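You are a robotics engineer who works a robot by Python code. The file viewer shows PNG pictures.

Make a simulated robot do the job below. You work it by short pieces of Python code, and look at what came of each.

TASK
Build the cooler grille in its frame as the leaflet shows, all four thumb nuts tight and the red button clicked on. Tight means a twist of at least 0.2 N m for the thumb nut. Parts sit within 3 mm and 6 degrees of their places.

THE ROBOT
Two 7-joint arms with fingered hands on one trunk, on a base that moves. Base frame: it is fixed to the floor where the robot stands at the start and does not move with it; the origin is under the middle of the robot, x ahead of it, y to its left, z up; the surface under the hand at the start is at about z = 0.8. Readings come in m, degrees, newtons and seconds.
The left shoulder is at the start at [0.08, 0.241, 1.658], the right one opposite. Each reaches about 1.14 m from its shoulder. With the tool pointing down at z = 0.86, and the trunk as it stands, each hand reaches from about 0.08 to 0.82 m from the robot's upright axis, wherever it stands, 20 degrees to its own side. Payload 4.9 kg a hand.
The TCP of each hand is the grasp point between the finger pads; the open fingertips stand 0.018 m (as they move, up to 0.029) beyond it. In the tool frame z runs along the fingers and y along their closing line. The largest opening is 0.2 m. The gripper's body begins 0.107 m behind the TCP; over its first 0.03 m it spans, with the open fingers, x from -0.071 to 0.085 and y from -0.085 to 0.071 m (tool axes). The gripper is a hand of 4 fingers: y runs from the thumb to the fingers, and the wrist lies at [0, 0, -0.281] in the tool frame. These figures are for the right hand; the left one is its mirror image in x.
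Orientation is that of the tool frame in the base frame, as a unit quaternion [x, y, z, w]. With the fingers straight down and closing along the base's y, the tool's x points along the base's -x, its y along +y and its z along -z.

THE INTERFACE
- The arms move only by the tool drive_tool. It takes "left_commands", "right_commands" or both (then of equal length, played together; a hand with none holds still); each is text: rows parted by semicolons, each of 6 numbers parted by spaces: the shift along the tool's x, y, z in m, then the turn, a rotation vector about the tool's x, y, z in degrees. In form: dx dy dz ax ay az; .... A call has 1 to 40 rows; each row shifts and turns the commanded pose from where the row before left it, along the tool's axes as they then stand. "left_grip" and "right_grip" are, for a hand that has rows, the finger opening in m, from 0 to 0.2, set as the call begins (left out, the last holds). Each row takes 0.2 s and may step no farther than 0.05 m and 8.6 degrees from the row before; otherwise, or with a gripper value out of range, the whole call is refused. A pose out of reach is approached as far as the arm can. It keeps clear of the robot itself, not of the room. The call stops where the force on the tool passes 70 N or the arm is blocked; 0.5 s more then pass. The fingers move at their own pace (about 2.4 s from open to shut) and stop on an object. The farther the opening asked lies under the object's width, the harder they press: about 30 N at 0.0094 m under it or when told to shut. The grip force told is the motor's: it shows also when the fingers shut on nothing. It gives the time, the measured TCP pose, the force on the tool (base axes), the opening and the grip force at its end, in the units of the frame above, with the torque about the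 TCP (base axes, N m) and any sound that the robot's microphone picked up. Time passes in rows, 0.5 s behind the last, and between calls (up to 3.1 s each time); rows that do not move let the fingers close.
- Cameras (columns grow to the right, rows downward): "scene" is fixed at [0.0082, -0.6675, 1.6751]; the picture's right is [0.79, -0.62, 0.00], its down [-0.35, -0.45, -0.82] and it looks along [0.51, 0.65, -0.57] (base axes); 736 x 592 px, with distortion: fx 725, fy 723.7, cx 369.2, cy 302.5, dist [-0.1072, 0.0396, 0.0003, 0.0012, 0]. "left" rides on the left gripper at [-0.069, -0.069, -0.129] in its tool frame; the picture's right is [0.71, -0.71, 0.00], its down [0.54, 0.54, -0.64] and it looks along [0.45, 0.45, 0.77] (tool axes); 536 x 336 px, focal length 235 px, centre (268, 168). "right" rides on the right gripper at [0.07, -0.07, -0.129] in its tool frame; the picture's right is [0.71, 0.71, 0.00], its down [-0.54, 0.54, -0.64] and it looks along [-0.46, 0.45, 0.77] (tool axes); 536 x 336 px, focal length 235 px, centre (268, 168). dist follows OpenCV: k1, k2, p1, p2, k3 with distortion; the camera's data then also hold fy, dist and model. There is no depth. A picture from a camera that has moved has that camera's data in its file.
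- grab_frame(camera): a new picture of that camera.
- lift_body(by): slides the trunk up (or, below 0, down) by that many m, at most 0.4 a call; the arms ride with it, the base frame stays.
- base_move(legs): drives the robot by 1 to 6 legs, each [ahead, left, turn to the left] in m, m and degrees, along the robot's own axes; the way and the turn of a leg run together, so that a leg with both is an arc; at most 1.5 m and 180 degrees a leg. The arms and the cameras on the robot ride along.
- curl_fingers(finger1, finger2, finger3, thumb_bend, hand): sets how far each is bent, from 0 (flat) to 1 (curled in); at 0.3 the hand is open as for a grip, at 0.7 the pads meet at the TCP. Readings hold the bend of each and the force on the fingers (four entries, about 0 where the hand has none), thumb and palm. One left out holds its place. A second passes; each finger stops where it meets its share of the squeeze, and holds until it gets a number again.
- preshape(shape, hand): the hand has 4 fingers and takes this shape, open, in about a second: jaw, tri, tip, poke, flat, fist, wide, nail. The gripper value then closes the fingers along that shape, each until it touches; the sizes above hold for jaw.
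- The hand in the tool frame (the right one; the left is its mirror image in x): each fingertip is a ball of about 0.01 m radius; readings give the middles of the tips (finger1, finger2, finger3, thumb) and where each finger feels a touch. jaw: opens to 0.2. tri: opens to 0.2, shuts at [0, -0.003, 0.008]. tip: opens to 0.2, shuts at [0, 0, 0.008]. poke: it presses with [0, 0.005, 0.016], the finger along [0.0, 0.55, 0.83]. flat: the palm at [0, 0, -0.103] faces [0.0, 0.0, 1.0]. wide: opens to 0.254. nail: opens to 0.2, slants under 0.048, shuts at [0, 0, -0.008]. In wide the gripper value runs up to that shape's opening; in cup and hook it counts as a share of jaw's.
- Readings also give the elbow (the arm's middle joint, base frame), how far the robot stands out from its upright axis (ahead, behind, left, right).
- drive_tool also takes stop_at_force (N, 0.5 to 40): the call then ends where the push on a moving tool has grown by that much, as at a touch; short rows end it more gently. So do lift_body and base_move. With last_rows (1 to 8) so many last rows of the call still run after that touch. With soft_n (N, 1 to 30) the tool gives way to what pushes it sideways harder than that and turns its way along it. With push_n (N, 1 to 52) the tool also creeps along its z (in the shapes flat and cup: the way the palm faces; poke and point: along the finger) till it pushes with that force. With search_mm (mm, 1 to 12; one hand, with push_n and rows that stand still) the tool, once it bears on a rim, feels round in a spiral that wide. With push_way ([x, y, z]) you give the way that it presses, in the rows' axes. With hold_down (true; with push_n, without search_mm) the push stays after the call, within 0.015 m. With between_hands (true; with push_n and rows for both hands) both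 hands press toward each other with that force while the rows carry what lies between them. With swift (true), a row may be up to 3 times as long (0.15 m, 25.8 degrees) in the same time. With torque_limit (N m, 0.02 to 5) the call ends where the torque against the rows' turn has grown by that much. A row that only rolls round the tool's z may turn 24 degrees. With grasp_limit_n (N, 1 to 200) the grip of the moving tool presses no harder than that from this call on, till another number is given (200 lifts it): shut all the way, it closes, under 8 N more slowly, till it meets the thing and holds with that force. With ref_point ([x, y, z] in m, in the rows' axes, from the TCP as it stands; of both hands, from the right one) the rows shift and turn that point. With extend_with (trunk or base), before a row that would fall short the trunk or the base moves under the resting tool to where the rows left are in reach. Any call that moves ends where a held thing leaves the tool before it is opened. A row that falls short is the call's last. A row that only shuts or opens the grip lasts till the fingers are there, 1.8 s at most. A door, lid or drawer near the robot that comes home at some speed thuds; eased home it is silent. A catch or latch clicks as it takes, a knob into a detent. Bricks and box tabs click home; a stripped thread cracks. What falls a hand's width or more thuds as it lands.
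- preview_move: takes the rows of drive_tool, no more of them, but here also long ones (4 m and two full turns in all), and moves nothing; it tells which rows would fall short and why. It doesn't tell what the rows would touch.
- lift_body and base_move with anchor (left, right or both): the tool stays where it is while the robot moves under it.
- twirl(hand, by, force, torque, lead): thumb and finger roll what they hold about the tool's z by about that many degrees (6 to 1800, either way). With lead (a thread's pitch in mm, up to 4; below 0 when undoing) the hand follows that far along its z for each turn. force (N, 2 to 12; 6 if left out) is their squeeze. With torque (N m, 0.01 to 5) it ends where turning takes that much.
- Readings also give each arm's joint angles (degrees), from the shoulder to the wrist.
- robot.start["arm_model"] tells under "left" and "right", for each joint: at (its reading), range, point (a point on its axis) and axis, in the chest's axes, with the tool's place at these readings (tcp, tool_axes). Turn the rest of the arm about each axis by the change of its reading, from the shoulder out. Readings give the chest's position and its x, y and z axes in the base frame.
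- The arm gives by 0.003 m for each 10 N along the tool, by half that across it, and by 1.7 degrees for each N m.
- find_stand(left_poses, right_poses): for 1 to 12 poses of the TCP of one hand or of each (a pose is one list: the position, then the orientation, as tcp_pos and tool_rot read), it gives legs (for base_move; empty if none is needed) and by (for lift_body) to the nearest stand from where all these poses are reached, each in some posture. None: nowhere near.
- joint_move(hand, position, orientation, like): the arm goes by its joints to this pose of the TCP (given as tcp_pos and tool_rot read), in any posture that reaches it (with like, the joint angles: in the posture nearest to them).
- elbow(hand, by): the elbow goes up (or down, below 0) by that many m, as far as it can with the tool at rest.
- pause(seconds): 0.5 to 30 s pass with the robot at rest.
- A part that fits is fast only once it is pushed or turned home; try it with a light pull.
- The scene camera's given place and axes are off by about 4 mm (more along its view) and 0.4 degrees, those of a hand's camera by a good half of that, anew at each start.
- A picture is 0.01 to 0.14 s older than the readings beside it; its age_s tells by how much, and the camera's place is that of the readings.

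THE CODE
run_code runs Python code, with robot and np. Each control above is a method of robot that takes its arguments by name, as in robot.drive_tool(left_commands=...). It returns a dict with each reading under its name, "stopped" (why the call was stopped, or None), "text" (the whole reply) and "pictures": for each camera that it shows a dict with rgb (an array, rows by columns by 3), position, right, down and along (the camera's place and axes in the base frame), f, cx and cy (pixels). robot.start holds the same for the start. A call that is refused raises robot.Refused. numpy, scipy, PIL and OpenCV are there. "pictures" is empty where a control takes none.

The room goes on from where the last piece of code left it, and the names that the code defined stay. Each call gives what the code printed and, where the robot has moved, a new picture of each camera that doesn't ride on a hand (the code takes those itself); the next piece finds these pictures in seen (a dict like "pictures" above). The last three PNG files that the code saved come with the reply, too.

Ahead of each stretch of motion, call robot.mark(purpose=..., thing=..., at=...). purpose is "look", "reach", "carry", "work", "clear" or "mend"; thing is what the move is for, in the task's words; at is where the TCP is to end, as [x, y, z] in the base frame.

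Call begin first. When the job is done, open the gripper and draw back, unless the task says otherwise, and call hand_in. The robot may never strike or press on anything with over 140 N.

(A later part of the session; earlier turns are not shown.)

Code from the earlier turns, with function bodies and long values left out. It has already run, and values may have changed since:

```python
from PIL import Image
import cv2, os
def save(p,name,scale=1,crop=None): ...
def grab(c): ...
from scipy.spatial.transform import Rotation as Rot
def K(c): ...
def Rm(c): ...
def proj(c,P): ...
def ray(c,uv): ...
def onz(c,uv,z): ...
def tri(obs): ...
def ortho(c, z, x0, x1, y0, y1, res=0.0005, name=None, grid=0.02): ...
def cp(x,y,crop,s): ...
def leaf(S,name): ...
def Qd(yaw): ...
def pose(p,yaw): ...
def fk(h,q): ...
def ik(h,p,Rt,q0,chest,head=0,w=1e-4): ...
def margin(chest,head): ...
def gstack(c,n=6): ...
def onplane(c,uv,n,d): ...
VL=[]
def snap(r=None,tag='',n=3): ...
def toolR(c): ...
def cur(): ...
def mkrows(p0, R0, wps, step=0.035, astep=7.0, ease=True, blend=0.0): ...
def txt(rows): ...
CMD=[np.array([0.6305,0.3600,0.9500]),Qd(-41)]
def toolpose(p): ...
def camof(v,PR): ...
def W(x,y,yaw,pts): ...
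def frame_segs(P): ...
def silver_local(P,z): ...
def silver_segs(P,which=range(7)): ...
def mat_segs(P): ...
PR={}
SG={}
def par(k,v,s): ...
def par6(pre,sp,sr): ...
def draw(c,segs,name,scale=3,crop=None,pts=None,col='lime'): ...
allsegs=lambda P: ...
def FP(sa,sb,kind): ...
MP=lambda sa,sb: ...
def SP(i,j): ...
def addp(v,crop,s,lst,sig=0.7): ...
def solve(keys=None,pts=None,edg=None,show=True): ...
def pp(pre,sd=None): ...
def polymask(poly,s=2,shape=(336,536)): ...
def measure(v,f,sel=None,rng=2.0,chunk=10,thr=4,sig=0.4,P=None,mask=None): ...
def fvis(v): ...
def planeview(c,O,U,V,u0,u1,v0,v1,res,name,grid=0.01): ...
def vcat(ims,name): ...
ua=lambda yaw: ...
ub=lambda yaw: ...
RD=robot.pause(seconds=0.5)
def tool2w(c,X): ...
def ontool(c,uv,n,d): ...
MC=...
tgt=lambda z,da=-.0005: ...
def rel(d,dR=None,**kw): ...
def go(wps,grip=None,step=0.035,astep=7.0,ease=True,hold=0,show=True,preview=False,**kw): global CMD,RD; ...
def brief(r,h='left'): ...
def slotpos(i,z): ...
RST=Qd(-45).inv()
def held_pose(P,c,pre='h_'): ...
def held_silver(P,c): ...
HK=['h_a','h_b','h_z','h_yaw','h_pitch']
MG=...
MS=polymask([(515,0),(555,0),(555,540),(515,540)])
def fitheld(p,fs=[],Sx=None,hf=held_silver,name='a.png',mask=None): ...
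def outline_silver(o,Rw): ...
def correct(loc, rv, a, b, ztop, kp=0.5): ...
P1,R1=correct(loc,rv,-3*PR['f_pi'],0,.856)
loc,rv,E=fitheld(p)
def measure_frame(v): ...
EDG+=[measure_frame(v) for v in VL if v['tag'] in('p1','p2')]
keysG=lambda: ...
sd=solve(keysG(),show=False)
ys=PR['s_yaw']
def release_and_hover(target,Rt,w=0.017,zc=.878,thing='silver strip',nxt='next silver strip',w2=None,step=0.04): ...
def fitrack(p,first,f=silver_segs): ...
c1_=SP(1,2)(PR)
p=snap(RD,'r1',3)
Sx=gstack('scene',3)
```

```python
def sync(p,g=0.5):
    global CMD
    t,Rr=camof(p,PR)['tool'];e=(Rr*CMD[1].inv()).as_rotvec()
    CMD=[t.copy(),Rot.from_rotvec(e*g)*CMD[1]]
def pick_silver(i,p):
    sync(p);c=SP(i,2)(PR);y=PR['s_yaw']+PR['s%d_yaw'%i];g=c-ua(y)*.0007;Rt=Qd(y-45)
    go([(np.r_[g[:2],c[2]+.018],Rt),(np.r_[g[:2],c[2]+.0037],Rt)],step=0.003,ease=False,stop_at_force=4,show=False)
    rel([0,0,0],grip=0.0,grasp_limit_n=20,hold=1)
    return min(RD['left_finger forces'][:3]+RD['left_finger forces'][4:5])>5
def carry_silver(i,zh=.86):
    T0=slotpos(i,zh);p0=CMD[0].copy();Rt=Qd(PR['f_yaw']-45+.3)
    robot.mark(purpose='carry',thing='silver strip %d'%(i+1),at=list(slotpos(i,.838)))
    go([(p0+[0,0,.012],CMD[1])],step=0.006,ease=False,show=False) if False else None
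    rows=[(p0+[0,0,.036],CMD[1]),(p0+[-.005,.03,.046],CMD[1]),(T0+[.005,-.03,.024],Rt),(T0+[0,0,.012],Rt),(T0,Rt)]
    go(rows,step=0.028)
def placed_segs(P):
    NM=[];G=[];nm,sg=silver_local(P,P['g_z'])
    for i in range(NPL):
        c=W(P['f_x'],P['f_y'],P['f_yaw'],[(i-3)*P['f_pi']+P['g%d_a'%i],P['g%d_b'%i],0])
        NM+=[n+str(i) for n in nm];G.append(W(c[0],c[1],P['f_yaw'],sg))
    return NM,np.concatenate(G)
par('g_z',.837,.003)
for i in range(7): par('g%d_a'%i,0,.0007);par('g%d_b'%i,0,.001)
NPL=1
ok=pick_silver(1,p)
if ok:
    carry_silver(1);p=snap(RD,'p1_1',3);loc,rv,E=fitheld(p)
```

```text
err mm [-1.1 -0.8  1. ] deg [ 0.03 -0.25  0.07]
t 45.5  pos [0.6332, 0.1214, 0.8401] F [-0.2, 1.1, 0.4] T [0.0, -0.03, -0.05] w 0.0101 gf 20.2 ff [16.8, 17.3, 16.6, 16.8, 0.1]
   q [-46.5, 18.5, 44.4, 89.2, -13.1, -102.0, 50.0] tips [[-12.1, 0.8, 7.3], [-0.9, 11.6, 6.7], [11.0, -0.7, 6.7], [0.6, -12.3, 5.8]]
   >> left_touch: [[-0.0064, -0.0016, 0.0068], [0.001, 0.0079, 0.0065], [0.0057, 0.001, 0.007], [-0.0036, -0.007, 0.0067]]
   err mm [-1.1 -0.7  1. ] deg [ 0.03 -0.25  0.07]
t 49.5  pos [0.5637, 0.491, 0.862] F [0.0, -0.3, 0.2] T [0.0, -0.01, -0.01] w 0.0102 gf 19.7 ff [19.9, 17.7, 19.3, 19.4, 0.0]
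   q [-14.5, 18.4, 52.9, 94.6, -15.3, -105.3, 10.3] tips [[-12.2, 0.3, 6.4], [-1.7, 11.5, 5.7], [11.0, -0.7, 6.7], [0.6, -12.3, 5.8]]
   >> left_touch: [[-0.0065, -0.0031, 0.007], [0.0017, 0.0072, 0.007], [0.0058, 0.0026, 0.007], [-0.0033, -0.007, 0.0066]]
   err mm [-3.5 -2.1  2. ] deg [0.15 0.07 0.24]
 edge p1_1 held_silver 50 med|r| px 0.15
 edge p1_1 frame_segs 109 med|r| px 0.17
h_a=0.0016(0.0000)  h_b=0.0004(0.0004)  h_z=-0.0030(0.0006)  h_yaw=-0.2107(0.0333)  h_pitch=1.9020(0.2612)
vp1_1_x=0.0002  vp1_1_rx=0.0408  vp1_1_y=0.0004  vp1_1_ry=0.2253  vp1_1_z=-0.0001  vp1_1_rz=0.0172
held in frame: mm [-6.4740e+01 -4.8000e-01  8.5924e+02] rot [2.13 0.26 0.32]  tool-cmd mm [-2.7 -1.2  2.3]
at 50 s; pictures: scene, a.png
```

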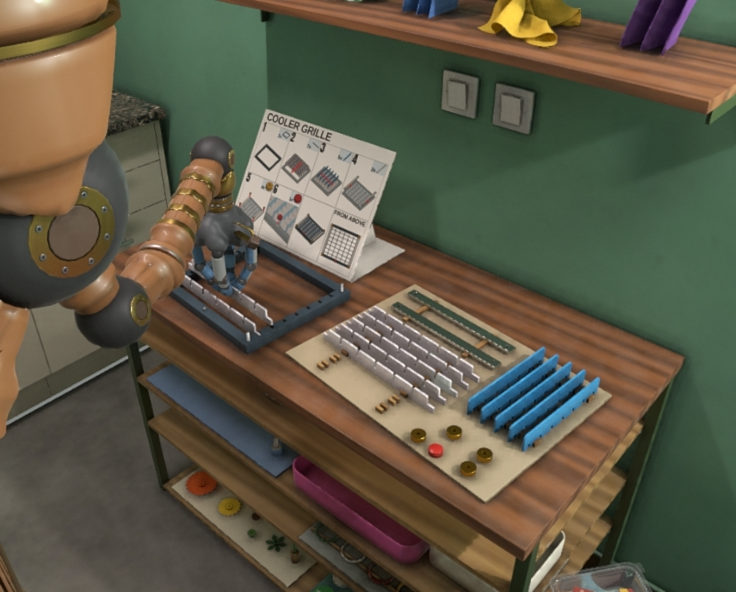

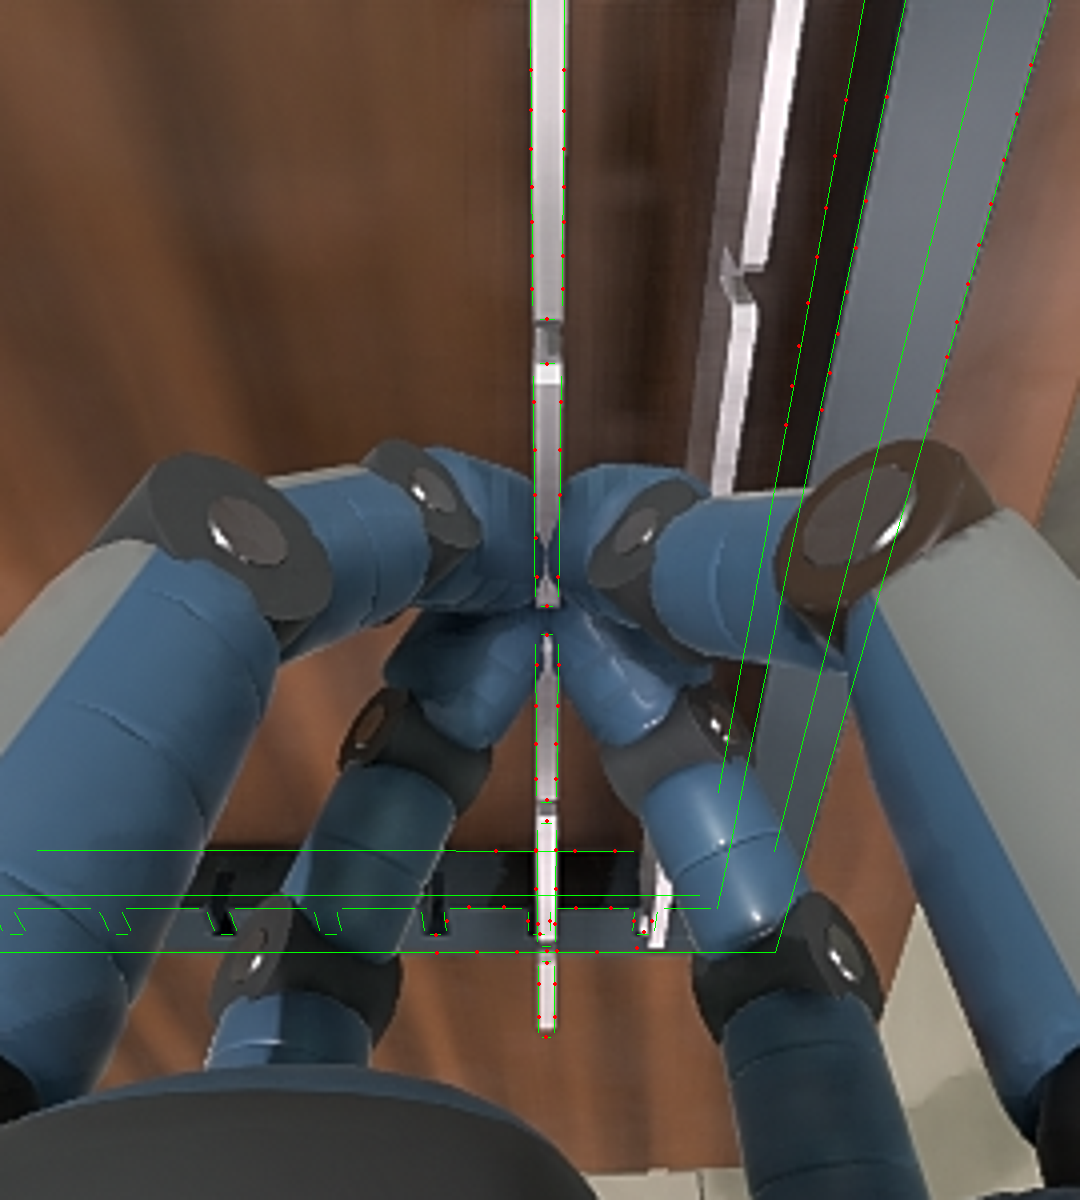

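```python
par('tipR',.0102,.0007)
def mk_tips(tips):
    tips=np.array(tips)
    def tip_segs(P,c):
        t,Rr=c['tool'];G=[];nm=[]
        for k,T in enumerate(tips):
            X=t+Rr.apply(T);rad=np.r_[T[:2]/np.linalg.norm(T[:2]),0];sl=np.clip((0.1-np.linalg.norm(T[:2]))/0.085,0,1)*np.radians(45)
            d=Rr.apply(-rad*np.sin(sl)+np.array([0,0,np.cos(sl)]))
            v=X-c['position'];v/=np.linalg.norm(v);e1=d-v*(d@v);e1/=np.linalg.norm(e1);e2=np.cross(v,e1)
            for a in np.radians(np.arange(-60,61,20)):
                n=e1*np.cos(a)+e2*np.sin(a);tt=np.cross(v,n);G.append([X+n*P['tipR']-tt*.001,X+n*P['tipR']+tt*.001]);nm.append('t%d'%k)
        return nm,np.array(G)
    tip_segs.percam=True
    return tip_segs
vt={v['tag']:v for v in VL};full=np.ones((336,536),np.uint8)
par6('vs3_',.0004,.08)
def symtips(r,z): return [[-r,0,z],[0,r,z],[r,0,z],[0,-r,z]]
TF=[(vt['start'],mk_tips(symtips(.11,.008))),(vt['s1'],mk_tips(vt['s1']['rd']['left_fingertips'])),(vt['s3'],mk_tips(symtips(.0226,.0082))),(vt['r1'],mk_tips(symtips(.0181,.0082)))]
ET=[measure(v,f,rng=3,thr=5,mask=full,sig=1.0) for v,f in TF]
ims=[]
for (v,f),e in zip(TF,ET):
    c=camof(v,PR);draw(c,f(PR,c)[1],'t.png',4,(150,20,390,230),e[4]);ims.append(Image.open('t.png').copy())
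I=Image.new('RGB',(1920,1680))
for k,im in enumerate(ims): I.paste(im,(960*(k%2),840*(k//2)))
I.save('a.png')
```

```text
at 50 s; pictures: t.png, a.png
```

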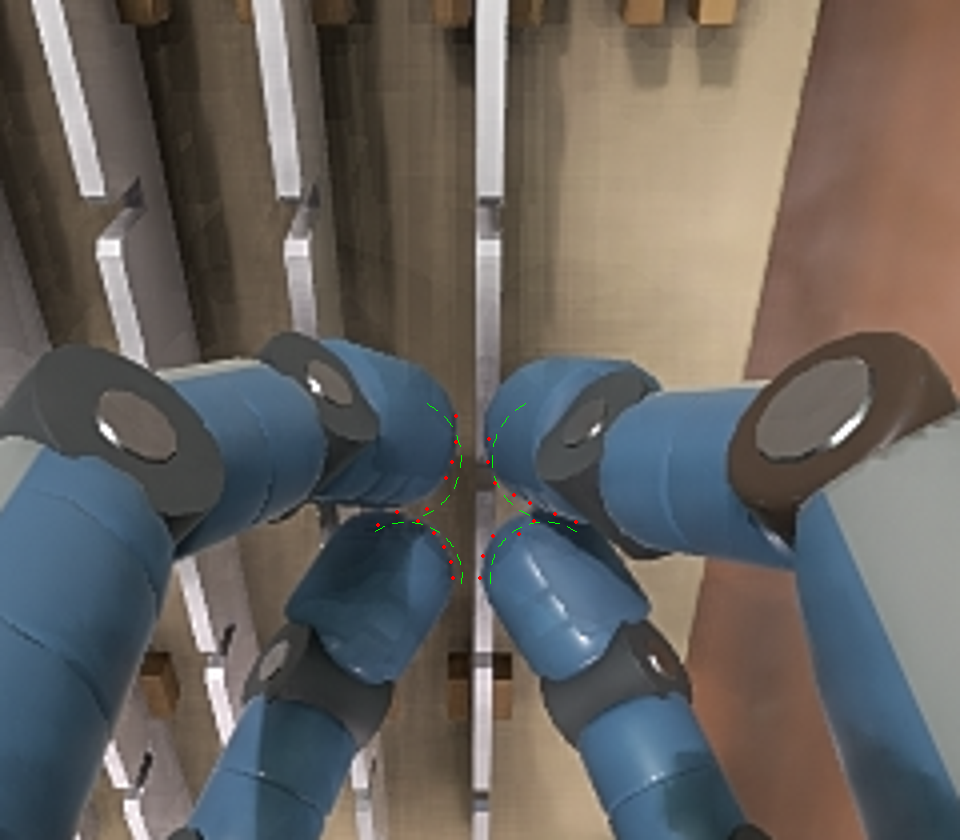

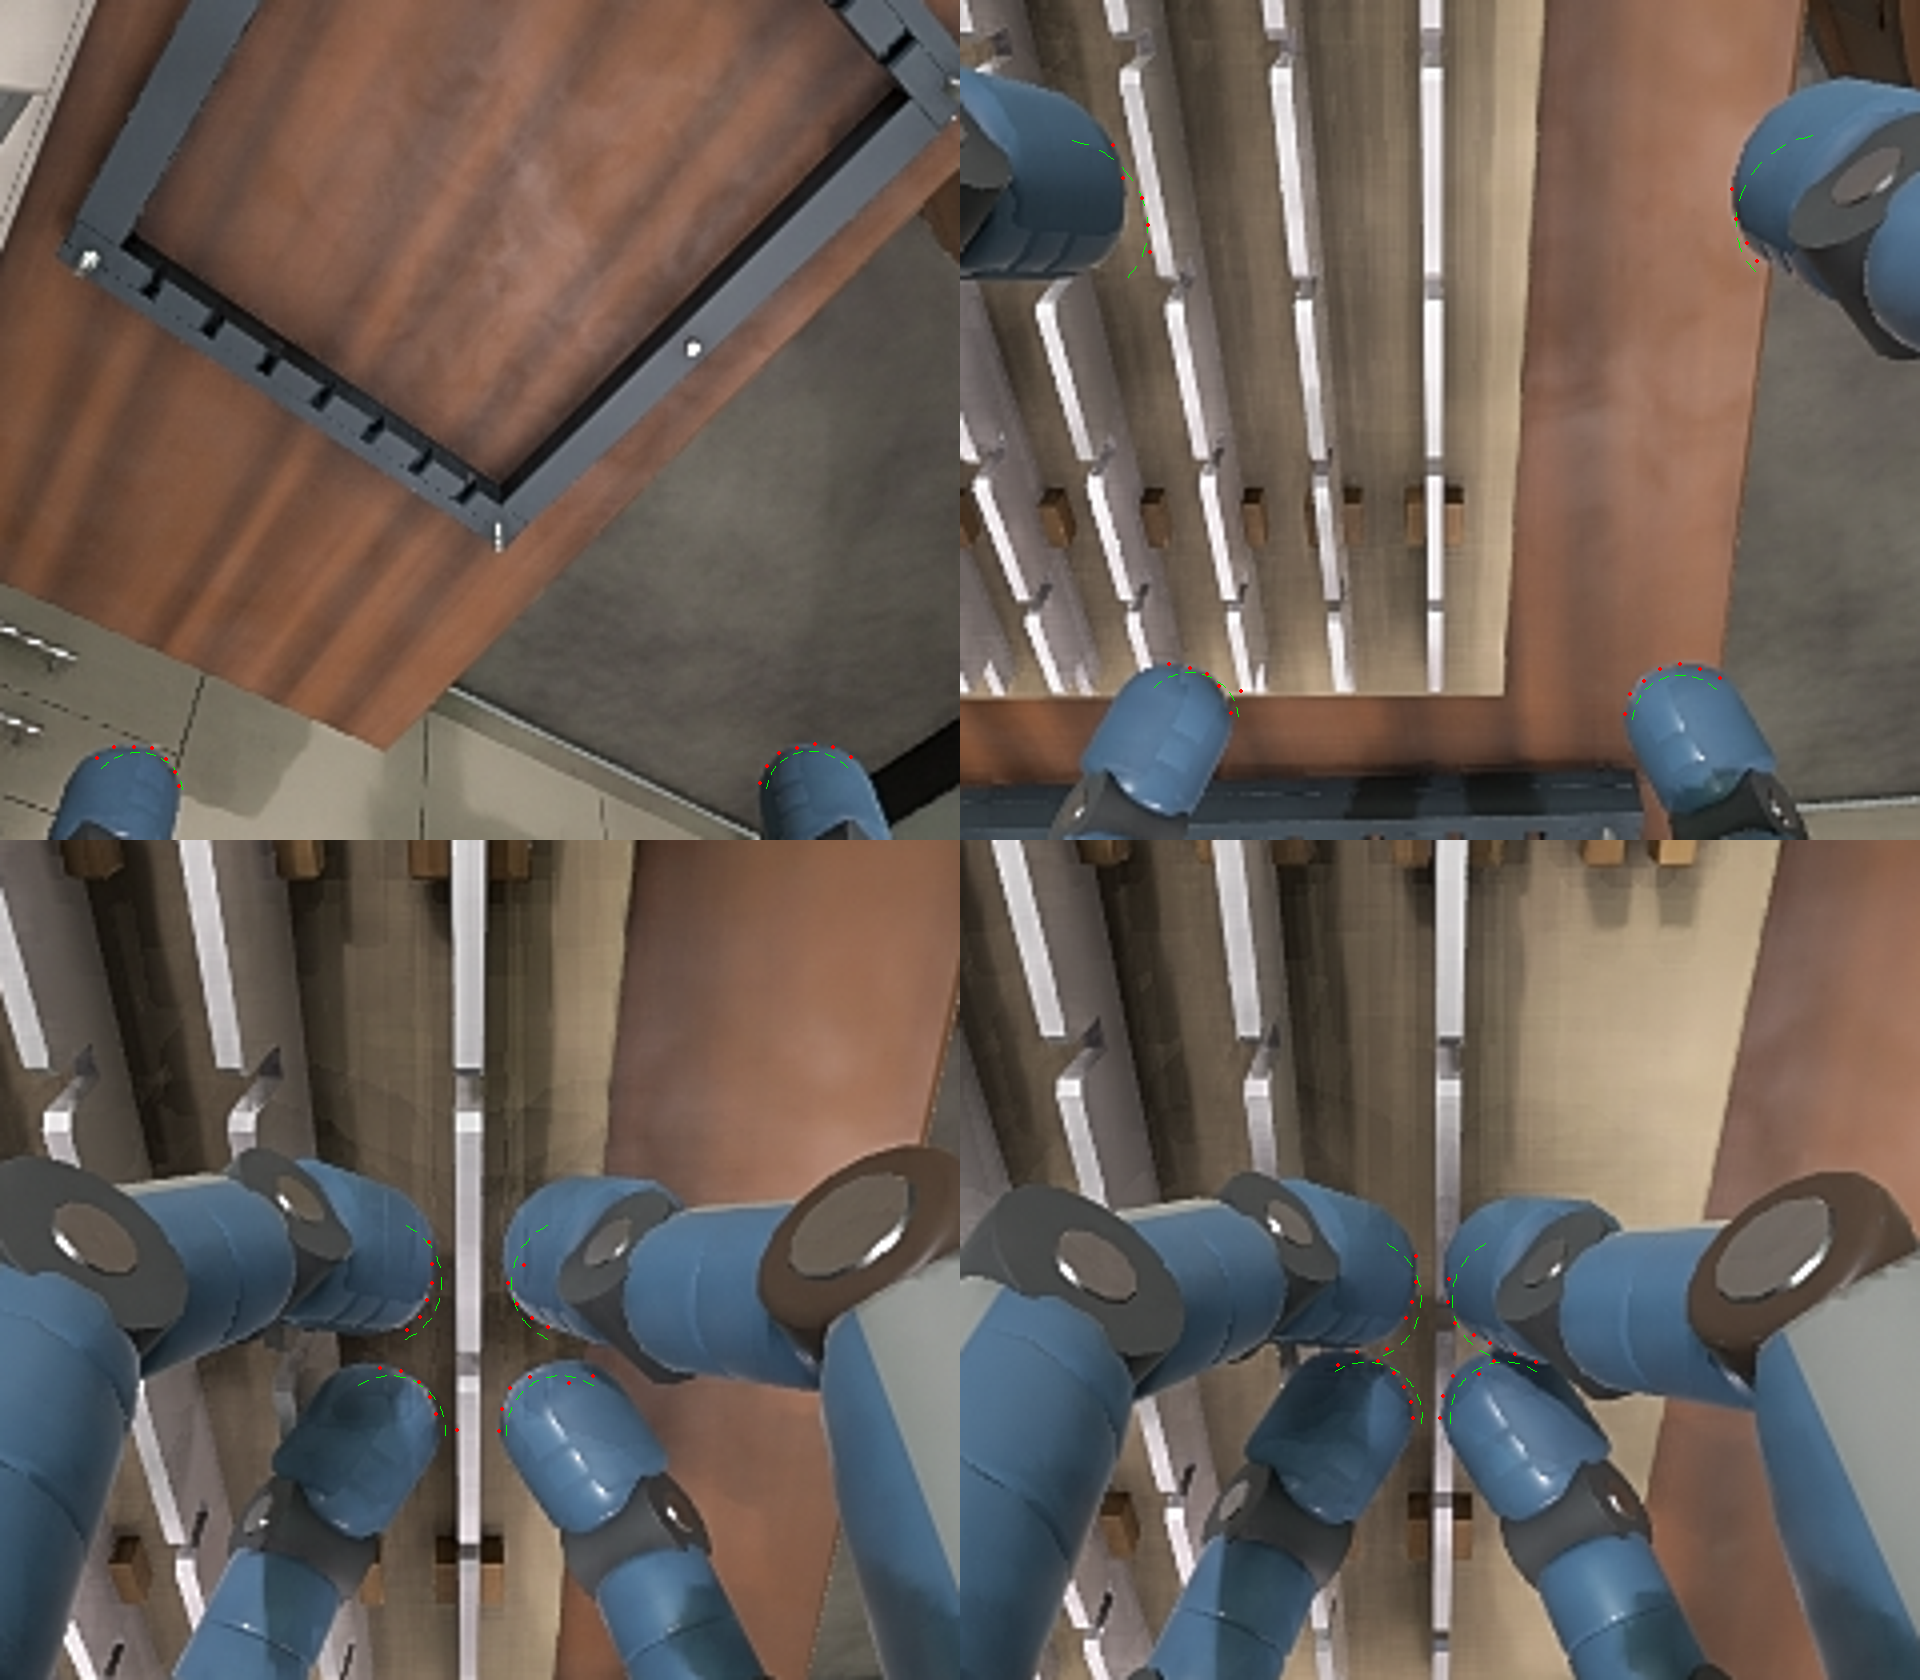

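```python
hk=[k for k in PR if k.startswith('he_')]+['tipR']
old=dict(PR)
for rg in (4,2):
    ET=[measure(v,f,(lambda n:n in('t1','t2')) if v['tag'] in('start','s1') else None,rng=rg,thr=5,mask=full,sig=.8) for v,f in TF]
    solve(hk,[],ET,show=False)
PR.update({k:old[k] for k in hk})
EDG+=ET+[measure_frame(vt['p1_1'])]
sd=solve(keysG(),show=False)
for pre in('f_','s_','m_','he_','tipR'): pp(pre,sd)
PR['g_z']=PR['f_zt']+.0157;SG['g_z']=(PR['g_z'],.002)
def centre_edges(p,hf=held_silver,rng=4.0):
    c=camof(p,PR);nm,G=hf(PR,c);img=p['rgbf'].mean(2);I=[];UV=[];N=[]
    ids=[i for i,n in enumerate(nm) if n in('end','tip')]
    for j,i in enumerate(ids):
        u=proj(c,G[i].mean(0))
        if j==0 or u[1]<8 or u[1]>290: continue
        pol=-1 if j%2==1 else 1
        ds=np.arange(-rng-1,rng+1.01,.25);Q=u+np.stack(np.meshgrid([-.5,0,.5],ds),-1)
        pr=cv2.remap(img,Q[...,0].astype(np.float32),Q[...,1].astype(np.float32),cv2.INTER_CUBIC).mean(1)
        g=pol*(pr[4:]-pr[:-4]);x=ds[2:-2];a=1+np.argmax((g*np.exp(-.5*(x/rng)**2))[1:-1])
        if g[a]<12 or not(g[a]>=g[a-1] and g[a]>=g[a+1]): continue
        I.append(i);UV.append(u+[0,x[a]+.125*(g[a-1]-g[a+1])/(g[a-1]-2*g[a]+g[a+1])]);N.append([0,1.])
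    return (p,hf,np.array(I),np.full(len(I),.5),np.array(UV),np.array(N),.35)
def fitheld(p,hf=held_silver,name='a.png',reset=True,show=True):
    par6('v'+p['tag']+'_',.0004,.08);p['mask']=MG
    if reset:
        for k,v,s in zip(HK,[0,0,.001,0,0],[.003,.001,.003,2,.5]): par(k,v,s)
    ks=HK+[k for k in PR if k.startswith('v'+p['tag']+'_')]
    for rg in (3.0,1.5,1.2):
        E=[measure(p,hf,lambda n:n=='side',rng=rg,thr=8,mask=MS,sig=.3),centre_edges(p,hf,rg+1.5),measure(p,frame_segs,lambda n:fvis(p)(n) and n[:2] not in('sl','se'),rng=min(rg,1.6))]
        sd=solve(ks,[],E,show=show and rg<1.3)
    pp('h_',sd)
    c=camof(p,PR);o,Rw=held_pose(PR,c)
    loc=W(0,0,-PR['f_yaw'],o-[PR['f_x'],PR['f_y'],0]);rv=(Rot.from_euler('z',-PR['f_yaw'],degrees=True)*Rw).as_rotvec(degrees=True)
    print('held in frame: mm',(loc*1e3).round(2).tolist(),'rot',rv.round(2),' tool-cmd mm',((c['tool'][0]-CMD[0])*1e3).round(1))
    if name: draw(c,np.concatenate([hf(PR,c)[1],frame_segs(PR)[1]]),name,4,(130,0,400,300),np.concatenate([e[4] for e in E]))
    return loc,rv,E
fitheld(vt['p2'],name=None,show=False);fitheld(vt['p1'],name=None,show=False)
loc,rv,E=fitheld(p)
```

```text
f_x=0.6285(0.0002)  f_y=0.5009(0.0004)  f_zt=0.8225(0.0005)  f_z0=0.8012(0.0005)  f_A=0.1162(0.0001)  f_B=0.1349(0.0002)  f_wa=0.0212(0.0001)  f_wb=0.0229(0.0001)  f_pi=0.0317(0.0001)  f_m=0.0033(0.0001)  f_ds=0.0133(0.0001)  f_yaw=5.9380(0.0638)
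s_x=0.6039(0.0004)  s_y=0.1220(0.0009)  s_z=0.8363(0.0009)  s_pi=0.0300(0.0001)  s_t=0.0040(0.0000)  s_ps=0.0480(0.0002)  s_ms=0.0030(0.0001)  s_Lb=0.1318(0.0007)  s_yaw=4.2546(0.0945)
m_x=0.7635(0.0008)  m_y=0.0484(0.0007)  m_a=0.1783(0.0007)  m_b=0.2493(0.0005)  m_z=0.8073(0.0007)  m_yaw=4.1756(0.0848)
he_x=0.0043(0.0003)  he_rx=-0.1820(0.0422)  he_y=0.0017(0.0003)  he_ry=0.2503(0.0494)  he_z=0.0017(0.0005)  he_rz=0.0673(0.0557)
tipR=0.0101(0.0001)
h_a=0.0003(0.0000)  h_b=0.0014(0.0004)  h_z=0.0012(0.0006)  h_yaw=-0.5138(0.0319)  h_pitch=0.4190(0.2482)
held in frame: mm [-95.45, -0.86, 839.28] rot [-0.31 -0.16  0.  ]  tool-cmd mm [-33.7  -4.4 -21.9]
h_a=0.0004(0.0000)  h_b=0.0014(0.0004)  h_z=0.0013(0.0006)  h_yaw=-0.3350(0.0332)  h_pitch=0.2701(0.2485)
held in frame: mm [-94.55, -0.61, 862.54] rot [ 0.36  0.07 -0.37]  tool-cmd mm [-32.9  -4.    1.2]
 edge p1_1 held_silver 40 med|r| px 0.15
 edge p1_1 held_silver 9 med|r| px 0.15
 edge p1_1 frame_segs 101 med|r| px 0.22
h_a=0.0003(0.0000)  h_b=0.0016(0.0004)  h_z=-0.0009(0.0006)  h_yaw=-0.2194(0.0337)  h_pitch=0.2345(0.2479)
held in frame: mm [-64.52, -1.01, 861.45] rot [0.42 0.24 0.25]  tool-cmd mm [-2.8 -1.5  2.3]
at 50 s; pictures: a.png
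```

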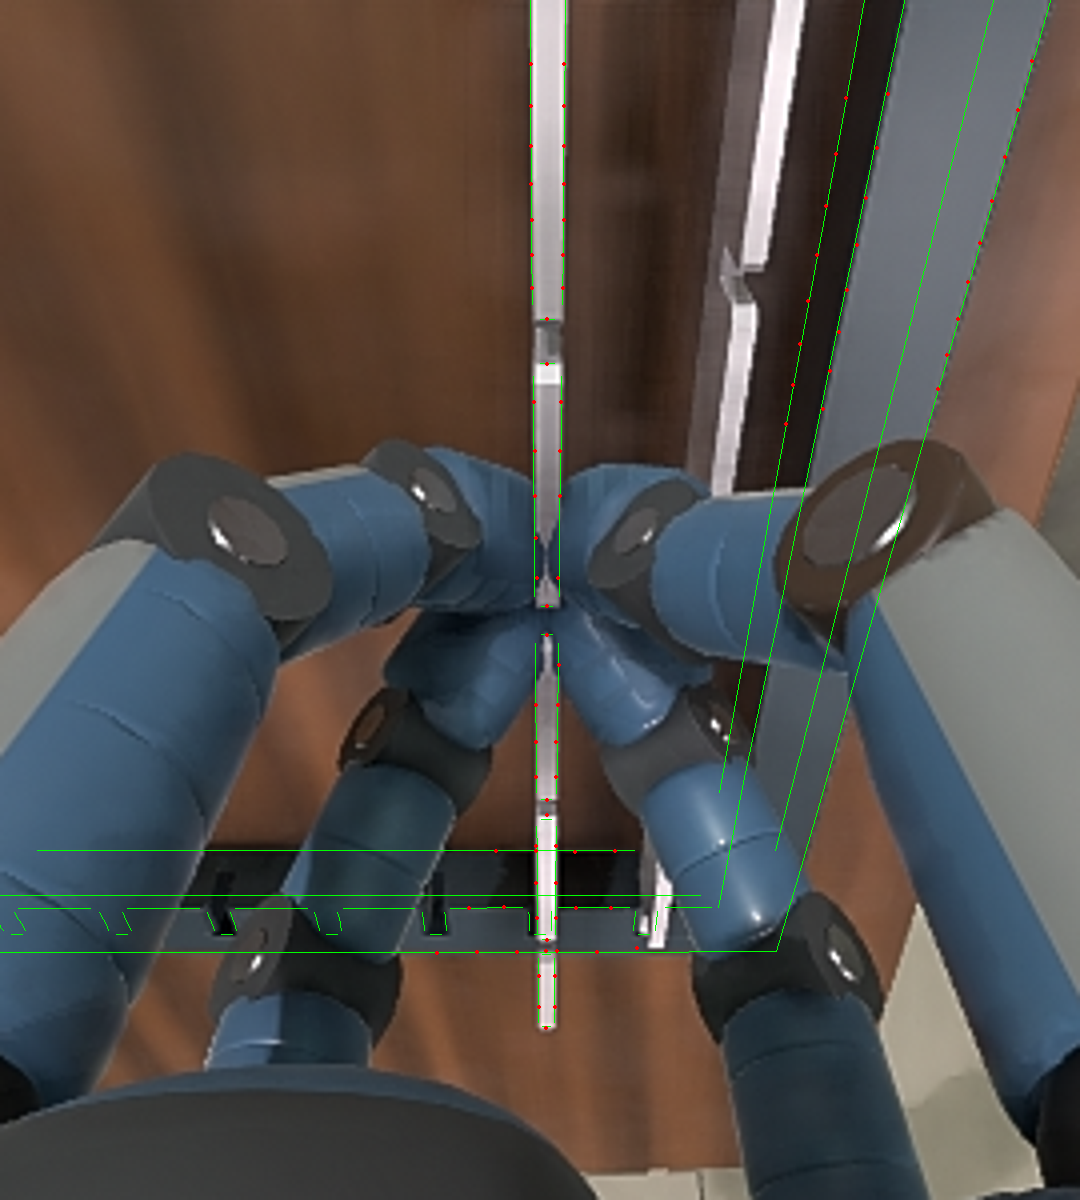

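```python
def insert_silver(i,p,loc,rv):
    global CMD
    t,Rr=camof(p,PR)['tool'];CMD[0]=t.copy()
    P1,R1=correct(loc,rv,(i-3)*PR['f_pi'],-.0005,.8565,kp=0.3)
    go([(P1,R1),(P1-[0,0,.0205],R1)],step=0.0018,ease=False,stop_at_force=4)
    q=snap(RD,'p2_%d'%i,3);l2,r2,E=fitheld(q,show=False,reset=False)
    return q,l2,r2
q,l2,r2=insert_silver(1,p,loc,rv);Sx=gstack('scene',3);save(Sx,'c.png',8,(160,245,320,360))
```

```text
t 52.1 STOPPED pos [0.5658, 0.4944, 0.8491] F [-0.7, 0.1, 0.2] T [0.09, 0.02, -0.03] w 0.0094 gf 20.6 ff [21.1, 18.2, 20.6, 20.5, 0.0]
   q [-14.0, 18.4, 52.8, 92.7, -15.0, -103.5, 10.1] tips [[-12.2, 0.3, 6.4], [-0.8, 11.2, 7.8], [11.0, -0.7, 6.7], [-0.2, -12.0, 7.2]]
   >> left_touch: [[-0.007, -0.0031, 0.0069], [0.003, 0.0063, 0.0071], [0.0052, 0.0019, 0.0068], [-0.0022, -0.0078, 0.0074]]
   >> stopped in row 11 (left hand): the force on the tool changed by as much as was asked; the commanded pose now lies on the row's line, as far along as the tool got
   err mm [0.4 2.2 0. ] deg [0.16 0.12 0.14]
h_a=0.0002(0.0000)  h_b=0.0006(0.0004)  h_z=-0.0001(0.0006)  h_yaw=-0.4390(0.0348)  h_pitch=1.0077(0.2939)
held in frame: mm [-62.48, 0.49, 848.18] rot [ 0.99  0.15 -0.33]  tool-cmd mm [ 0.8  2.1 -0.8]
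at 52 s; pictures: scene, a.png, c.png
```

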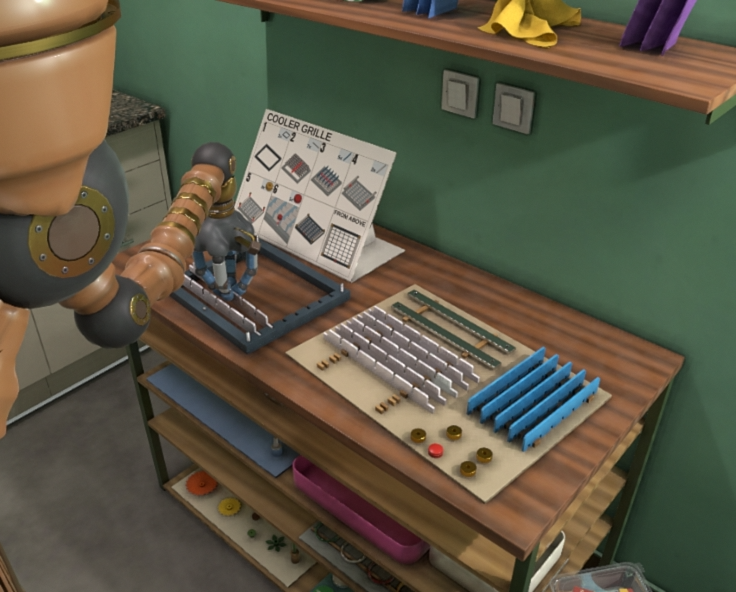

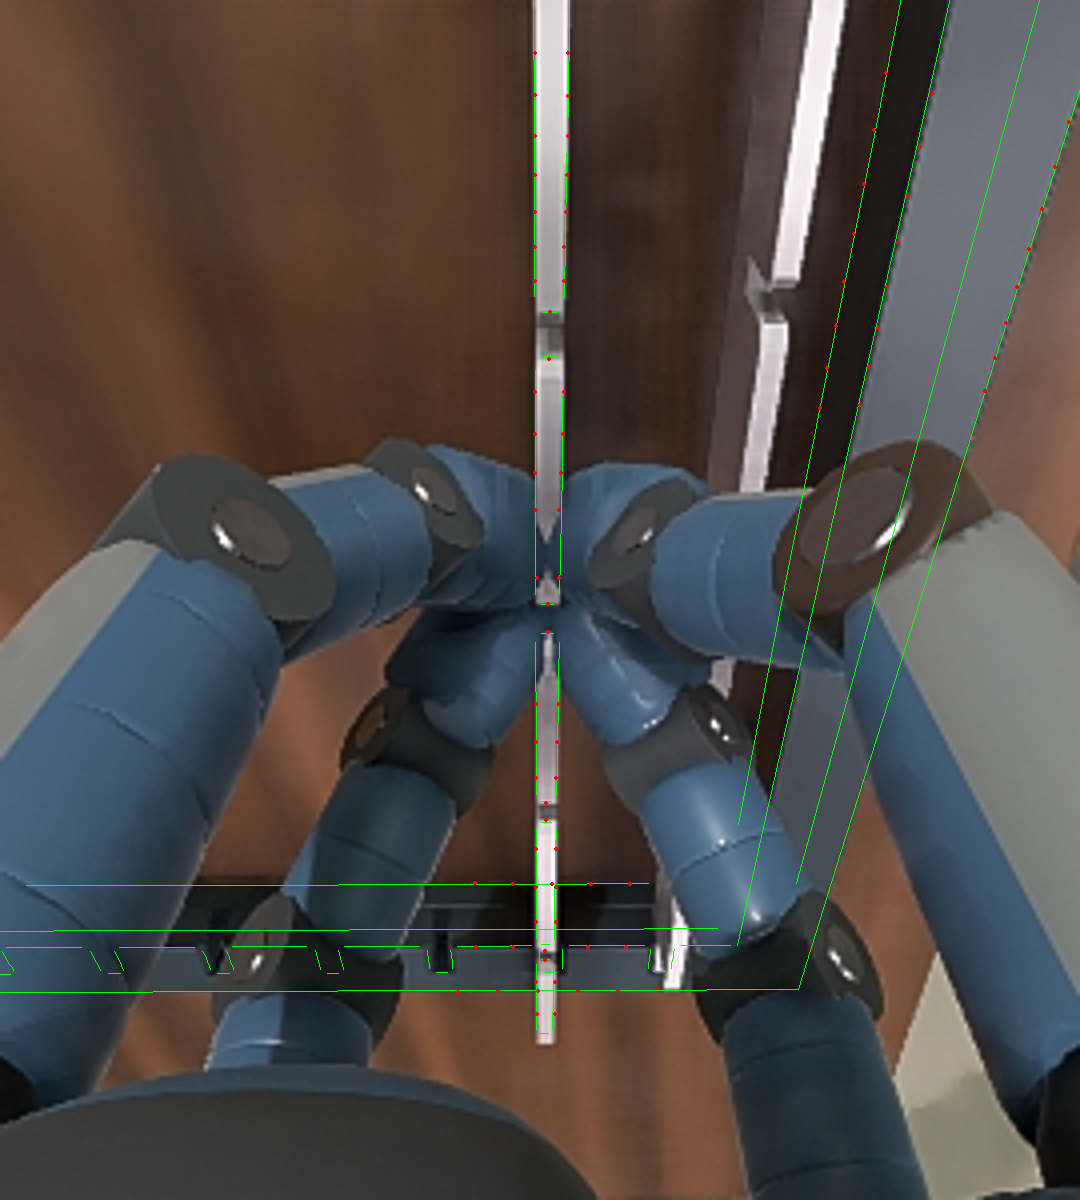

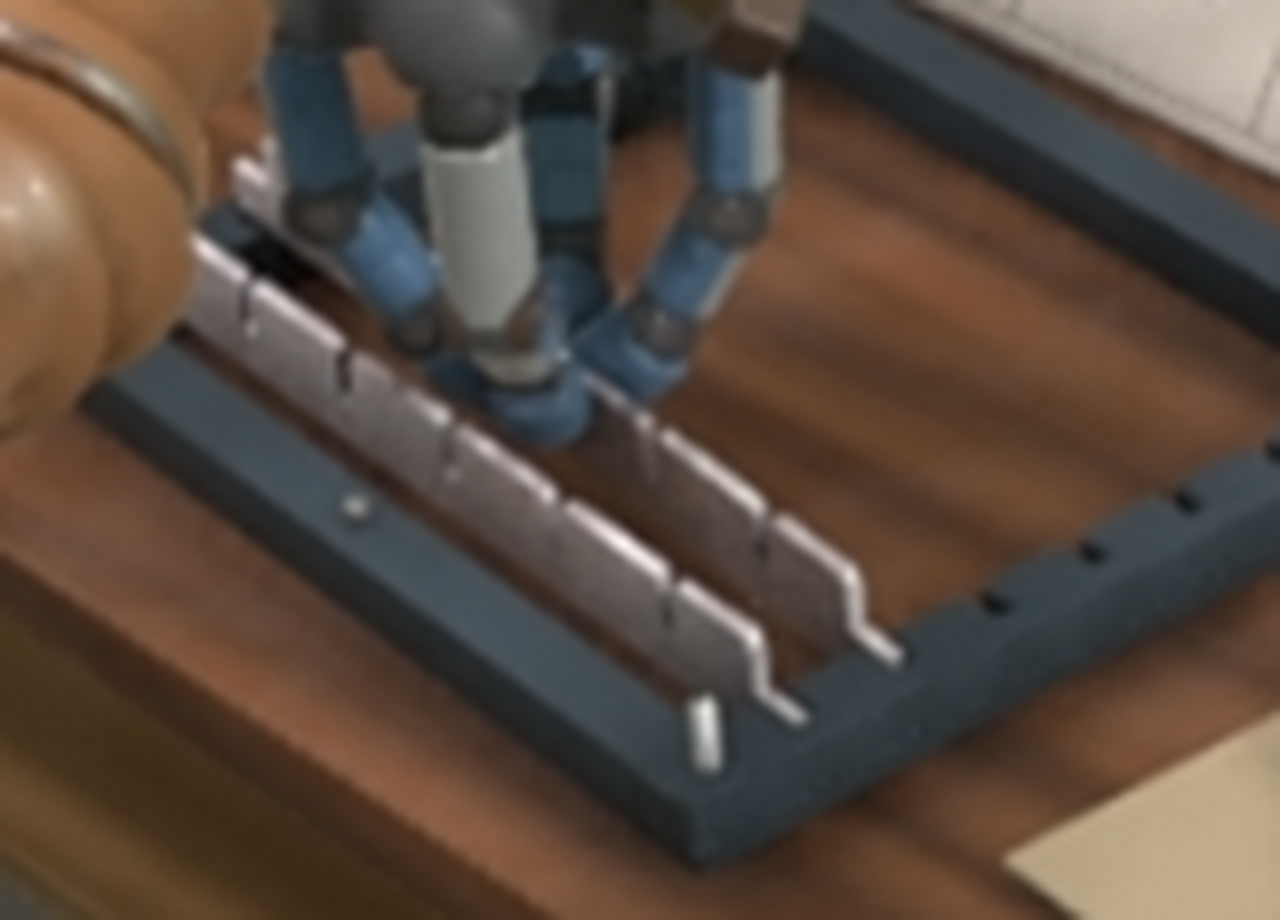

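```python
SG['h_pitch']=(2,2);PR['h_pitch']=2.2;l2,r2,E=fitheld(q,show=False,reset=False,name=None)
robot.mark(purpose='mend',thing='second silver strip into its slots',at=list(slotpos(1,.839)))
CMD[0]=camof(q,PR)['tool'][0].copy()
d=W(0,0,PR['f_yaw'],[-2*PR['f_pi']-l2[0],-.0008-l2[1]-.0002,.002])
rel(d,dR=[0,0,-r2[2]*.5],step=.0015,ease=False)
q=snap(RD,'p3_1',3);l2,r2,E=fitheld(q,show=False,reset=False)
```

```text
h_a=0.0002(0.0000)  h_b=0.0016(0.0004)  h_z=-0.0017(0.0006)  h_yaw=-0.4418(0.0343)  h_pitch=2.5672(0.2779)
held in frame: mm [-62.48, 1.46, 846.64] rot [ 2.55  0.16 -0.33]  tool-cmd mm [ 0.8  2.1 -0.8]
t 53.2  pos [0.5666, 0.4909, 0.8501] F [-0.1, -0.4, -0.2] T [0.01, -0.01, 0.04] w 0.0096 gf 20.0 ff [22.8, 18.1, 20.7, 21.7, 0.1]
   q [-14.5, 18.1, 52.8, 93.2, -14.7, -103.8, 10.6] tips [[-12.2, 0.3, 6.4], [-1.4, 12.0, 7.1], [11.0, -0.7, 6.7], [-0.2, -12.0, 7.2]]
   >> left_touch: [[-0.0064, -0.0025, 0.0074], [0.0029, 0.0075, 0.0071], [0.0062, 0.0019, 0.0064], [-0.0031, -0.0071, 0.0068]]
   err mm [ 1.  -0.9 -0.2] deg [ 0.16  0.12 -0.03]
h_a=0.0002(0.0000)  h_b=0.0016(0.0004)  h_z=-0.0013(0.0007)  h_yaw=-0.1368(0.0325)  h_pitch=0.9633(0.2914)
held in frame: mm [-63.12, -2.24, 848.73] rot [ 0.86  0.14 -0.04]  tool-cmd mm [ 0.4 -1.2 -0.2]
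at 53 s; pictures: scene, a.png
```

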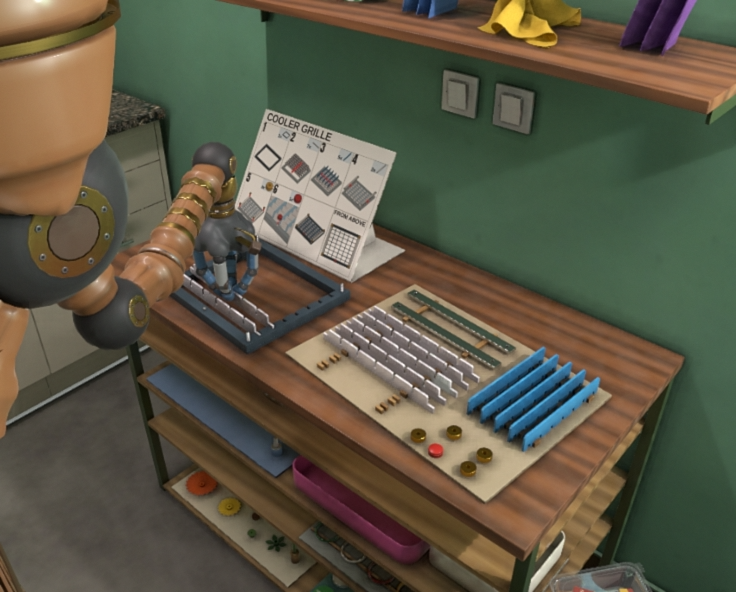

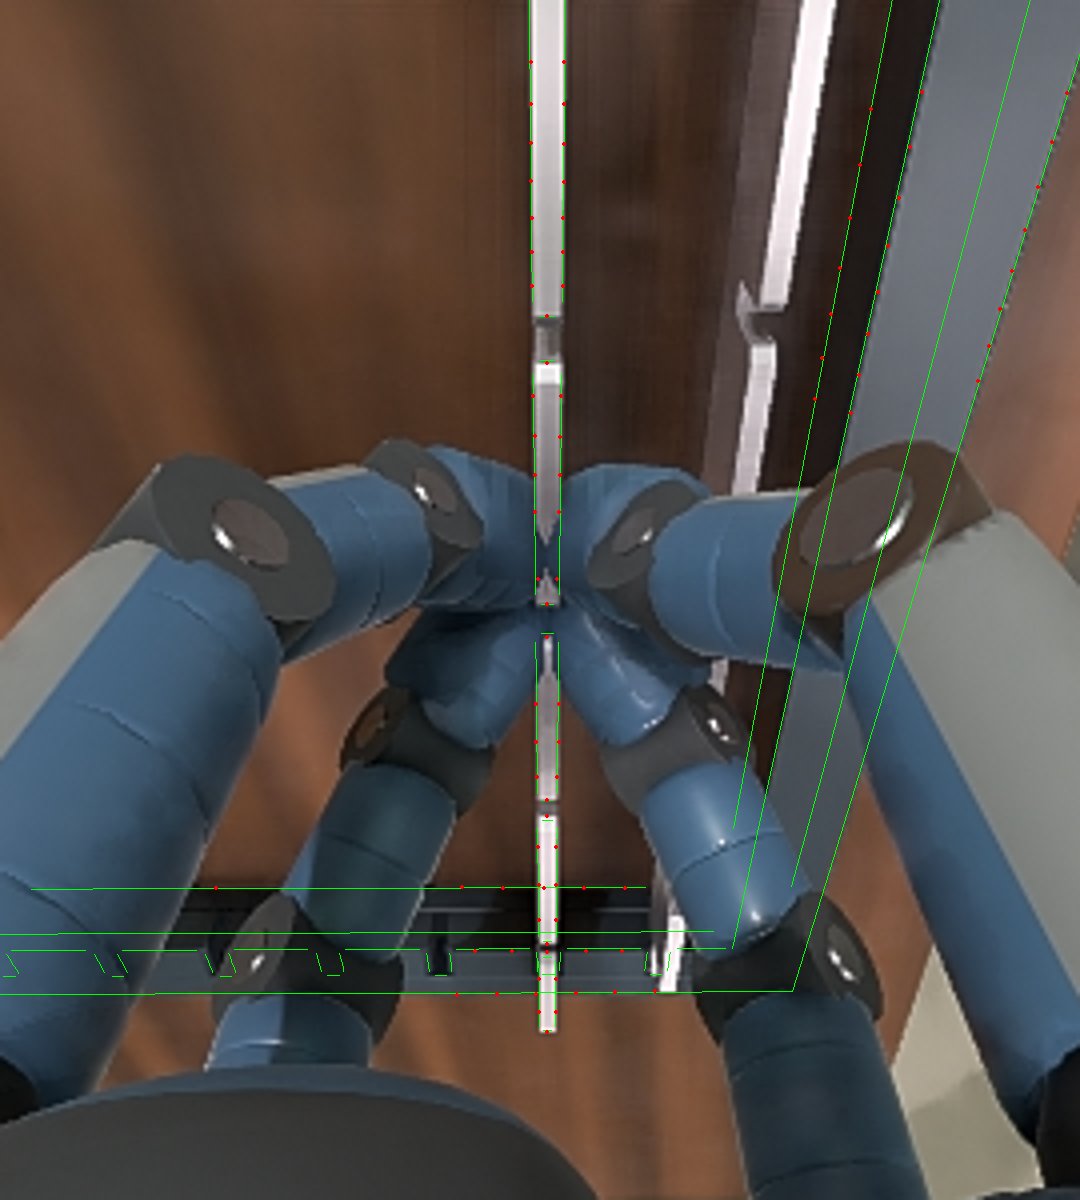

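```python
robot.mark(purpose='carry',thing='second silver strip',at=list(slotpos(1,.839)))
rel(W(0,0,PR['f_yaw'],[-.0002,.0004,-.013]),step=.0015,ease=False,stop_at_force=4)
q=snap(RD,'p4_1',3);l2,r2,E=fitheld(q,show=False,reset=False);Sx=gstack('scene',3);save(Sx,'c.png',8,(160,245,320,360))
```

```text
t 55.3 STOPPED pos [0.5655, 0.491, 0.8407] F [0.1, -2.1, -0.7] T [-0.05, -0.01, 0.0] w 0.0095 gf 19.9 ff [23.6, 18.2, 20.6, 22.8, 0.0]
   q [-14.3, 17.9, 52.9, 92.2, -14.3, -102.9, 10.7] tips [[-12.2, 0.3, 6.4], [-1.4, 12.0, 7.1], [11.0, -0.7, 6.7], [-0.2, -12.0, 7.2]]
   >> left_touch: [[-0.0063, -0.0042, 0.0063], [0.003, 0.0073, 0.0069], [0.0059, 0.0015, 0.0069], [-0.0036, -0.0071, 0.0067]]
   >> stopped in row 8 (left hand): the force on the tool changed by as much as was asked; the commanded pose now lies on the row's line, as far along as the tool got
   err mm [ 0.1 -1.  -0. ] deg [ 0.02  0.05 -0.03]
h_a=0.0002(0.0000)  h_b=0.0021(0.0005)  h_z=-0.0022(0.0008)  h_yaw=-0.1054(0.0328)  h_pitch=0.1349(0.3496)
held in frame: mm [-63.84, -0.87, 839.24] rot [-0.15  0.09  0.04]  tool-cmd mm [-0.2 -0.6  0.7]
at 55 s; pictures: scene, a.png, c.png
```

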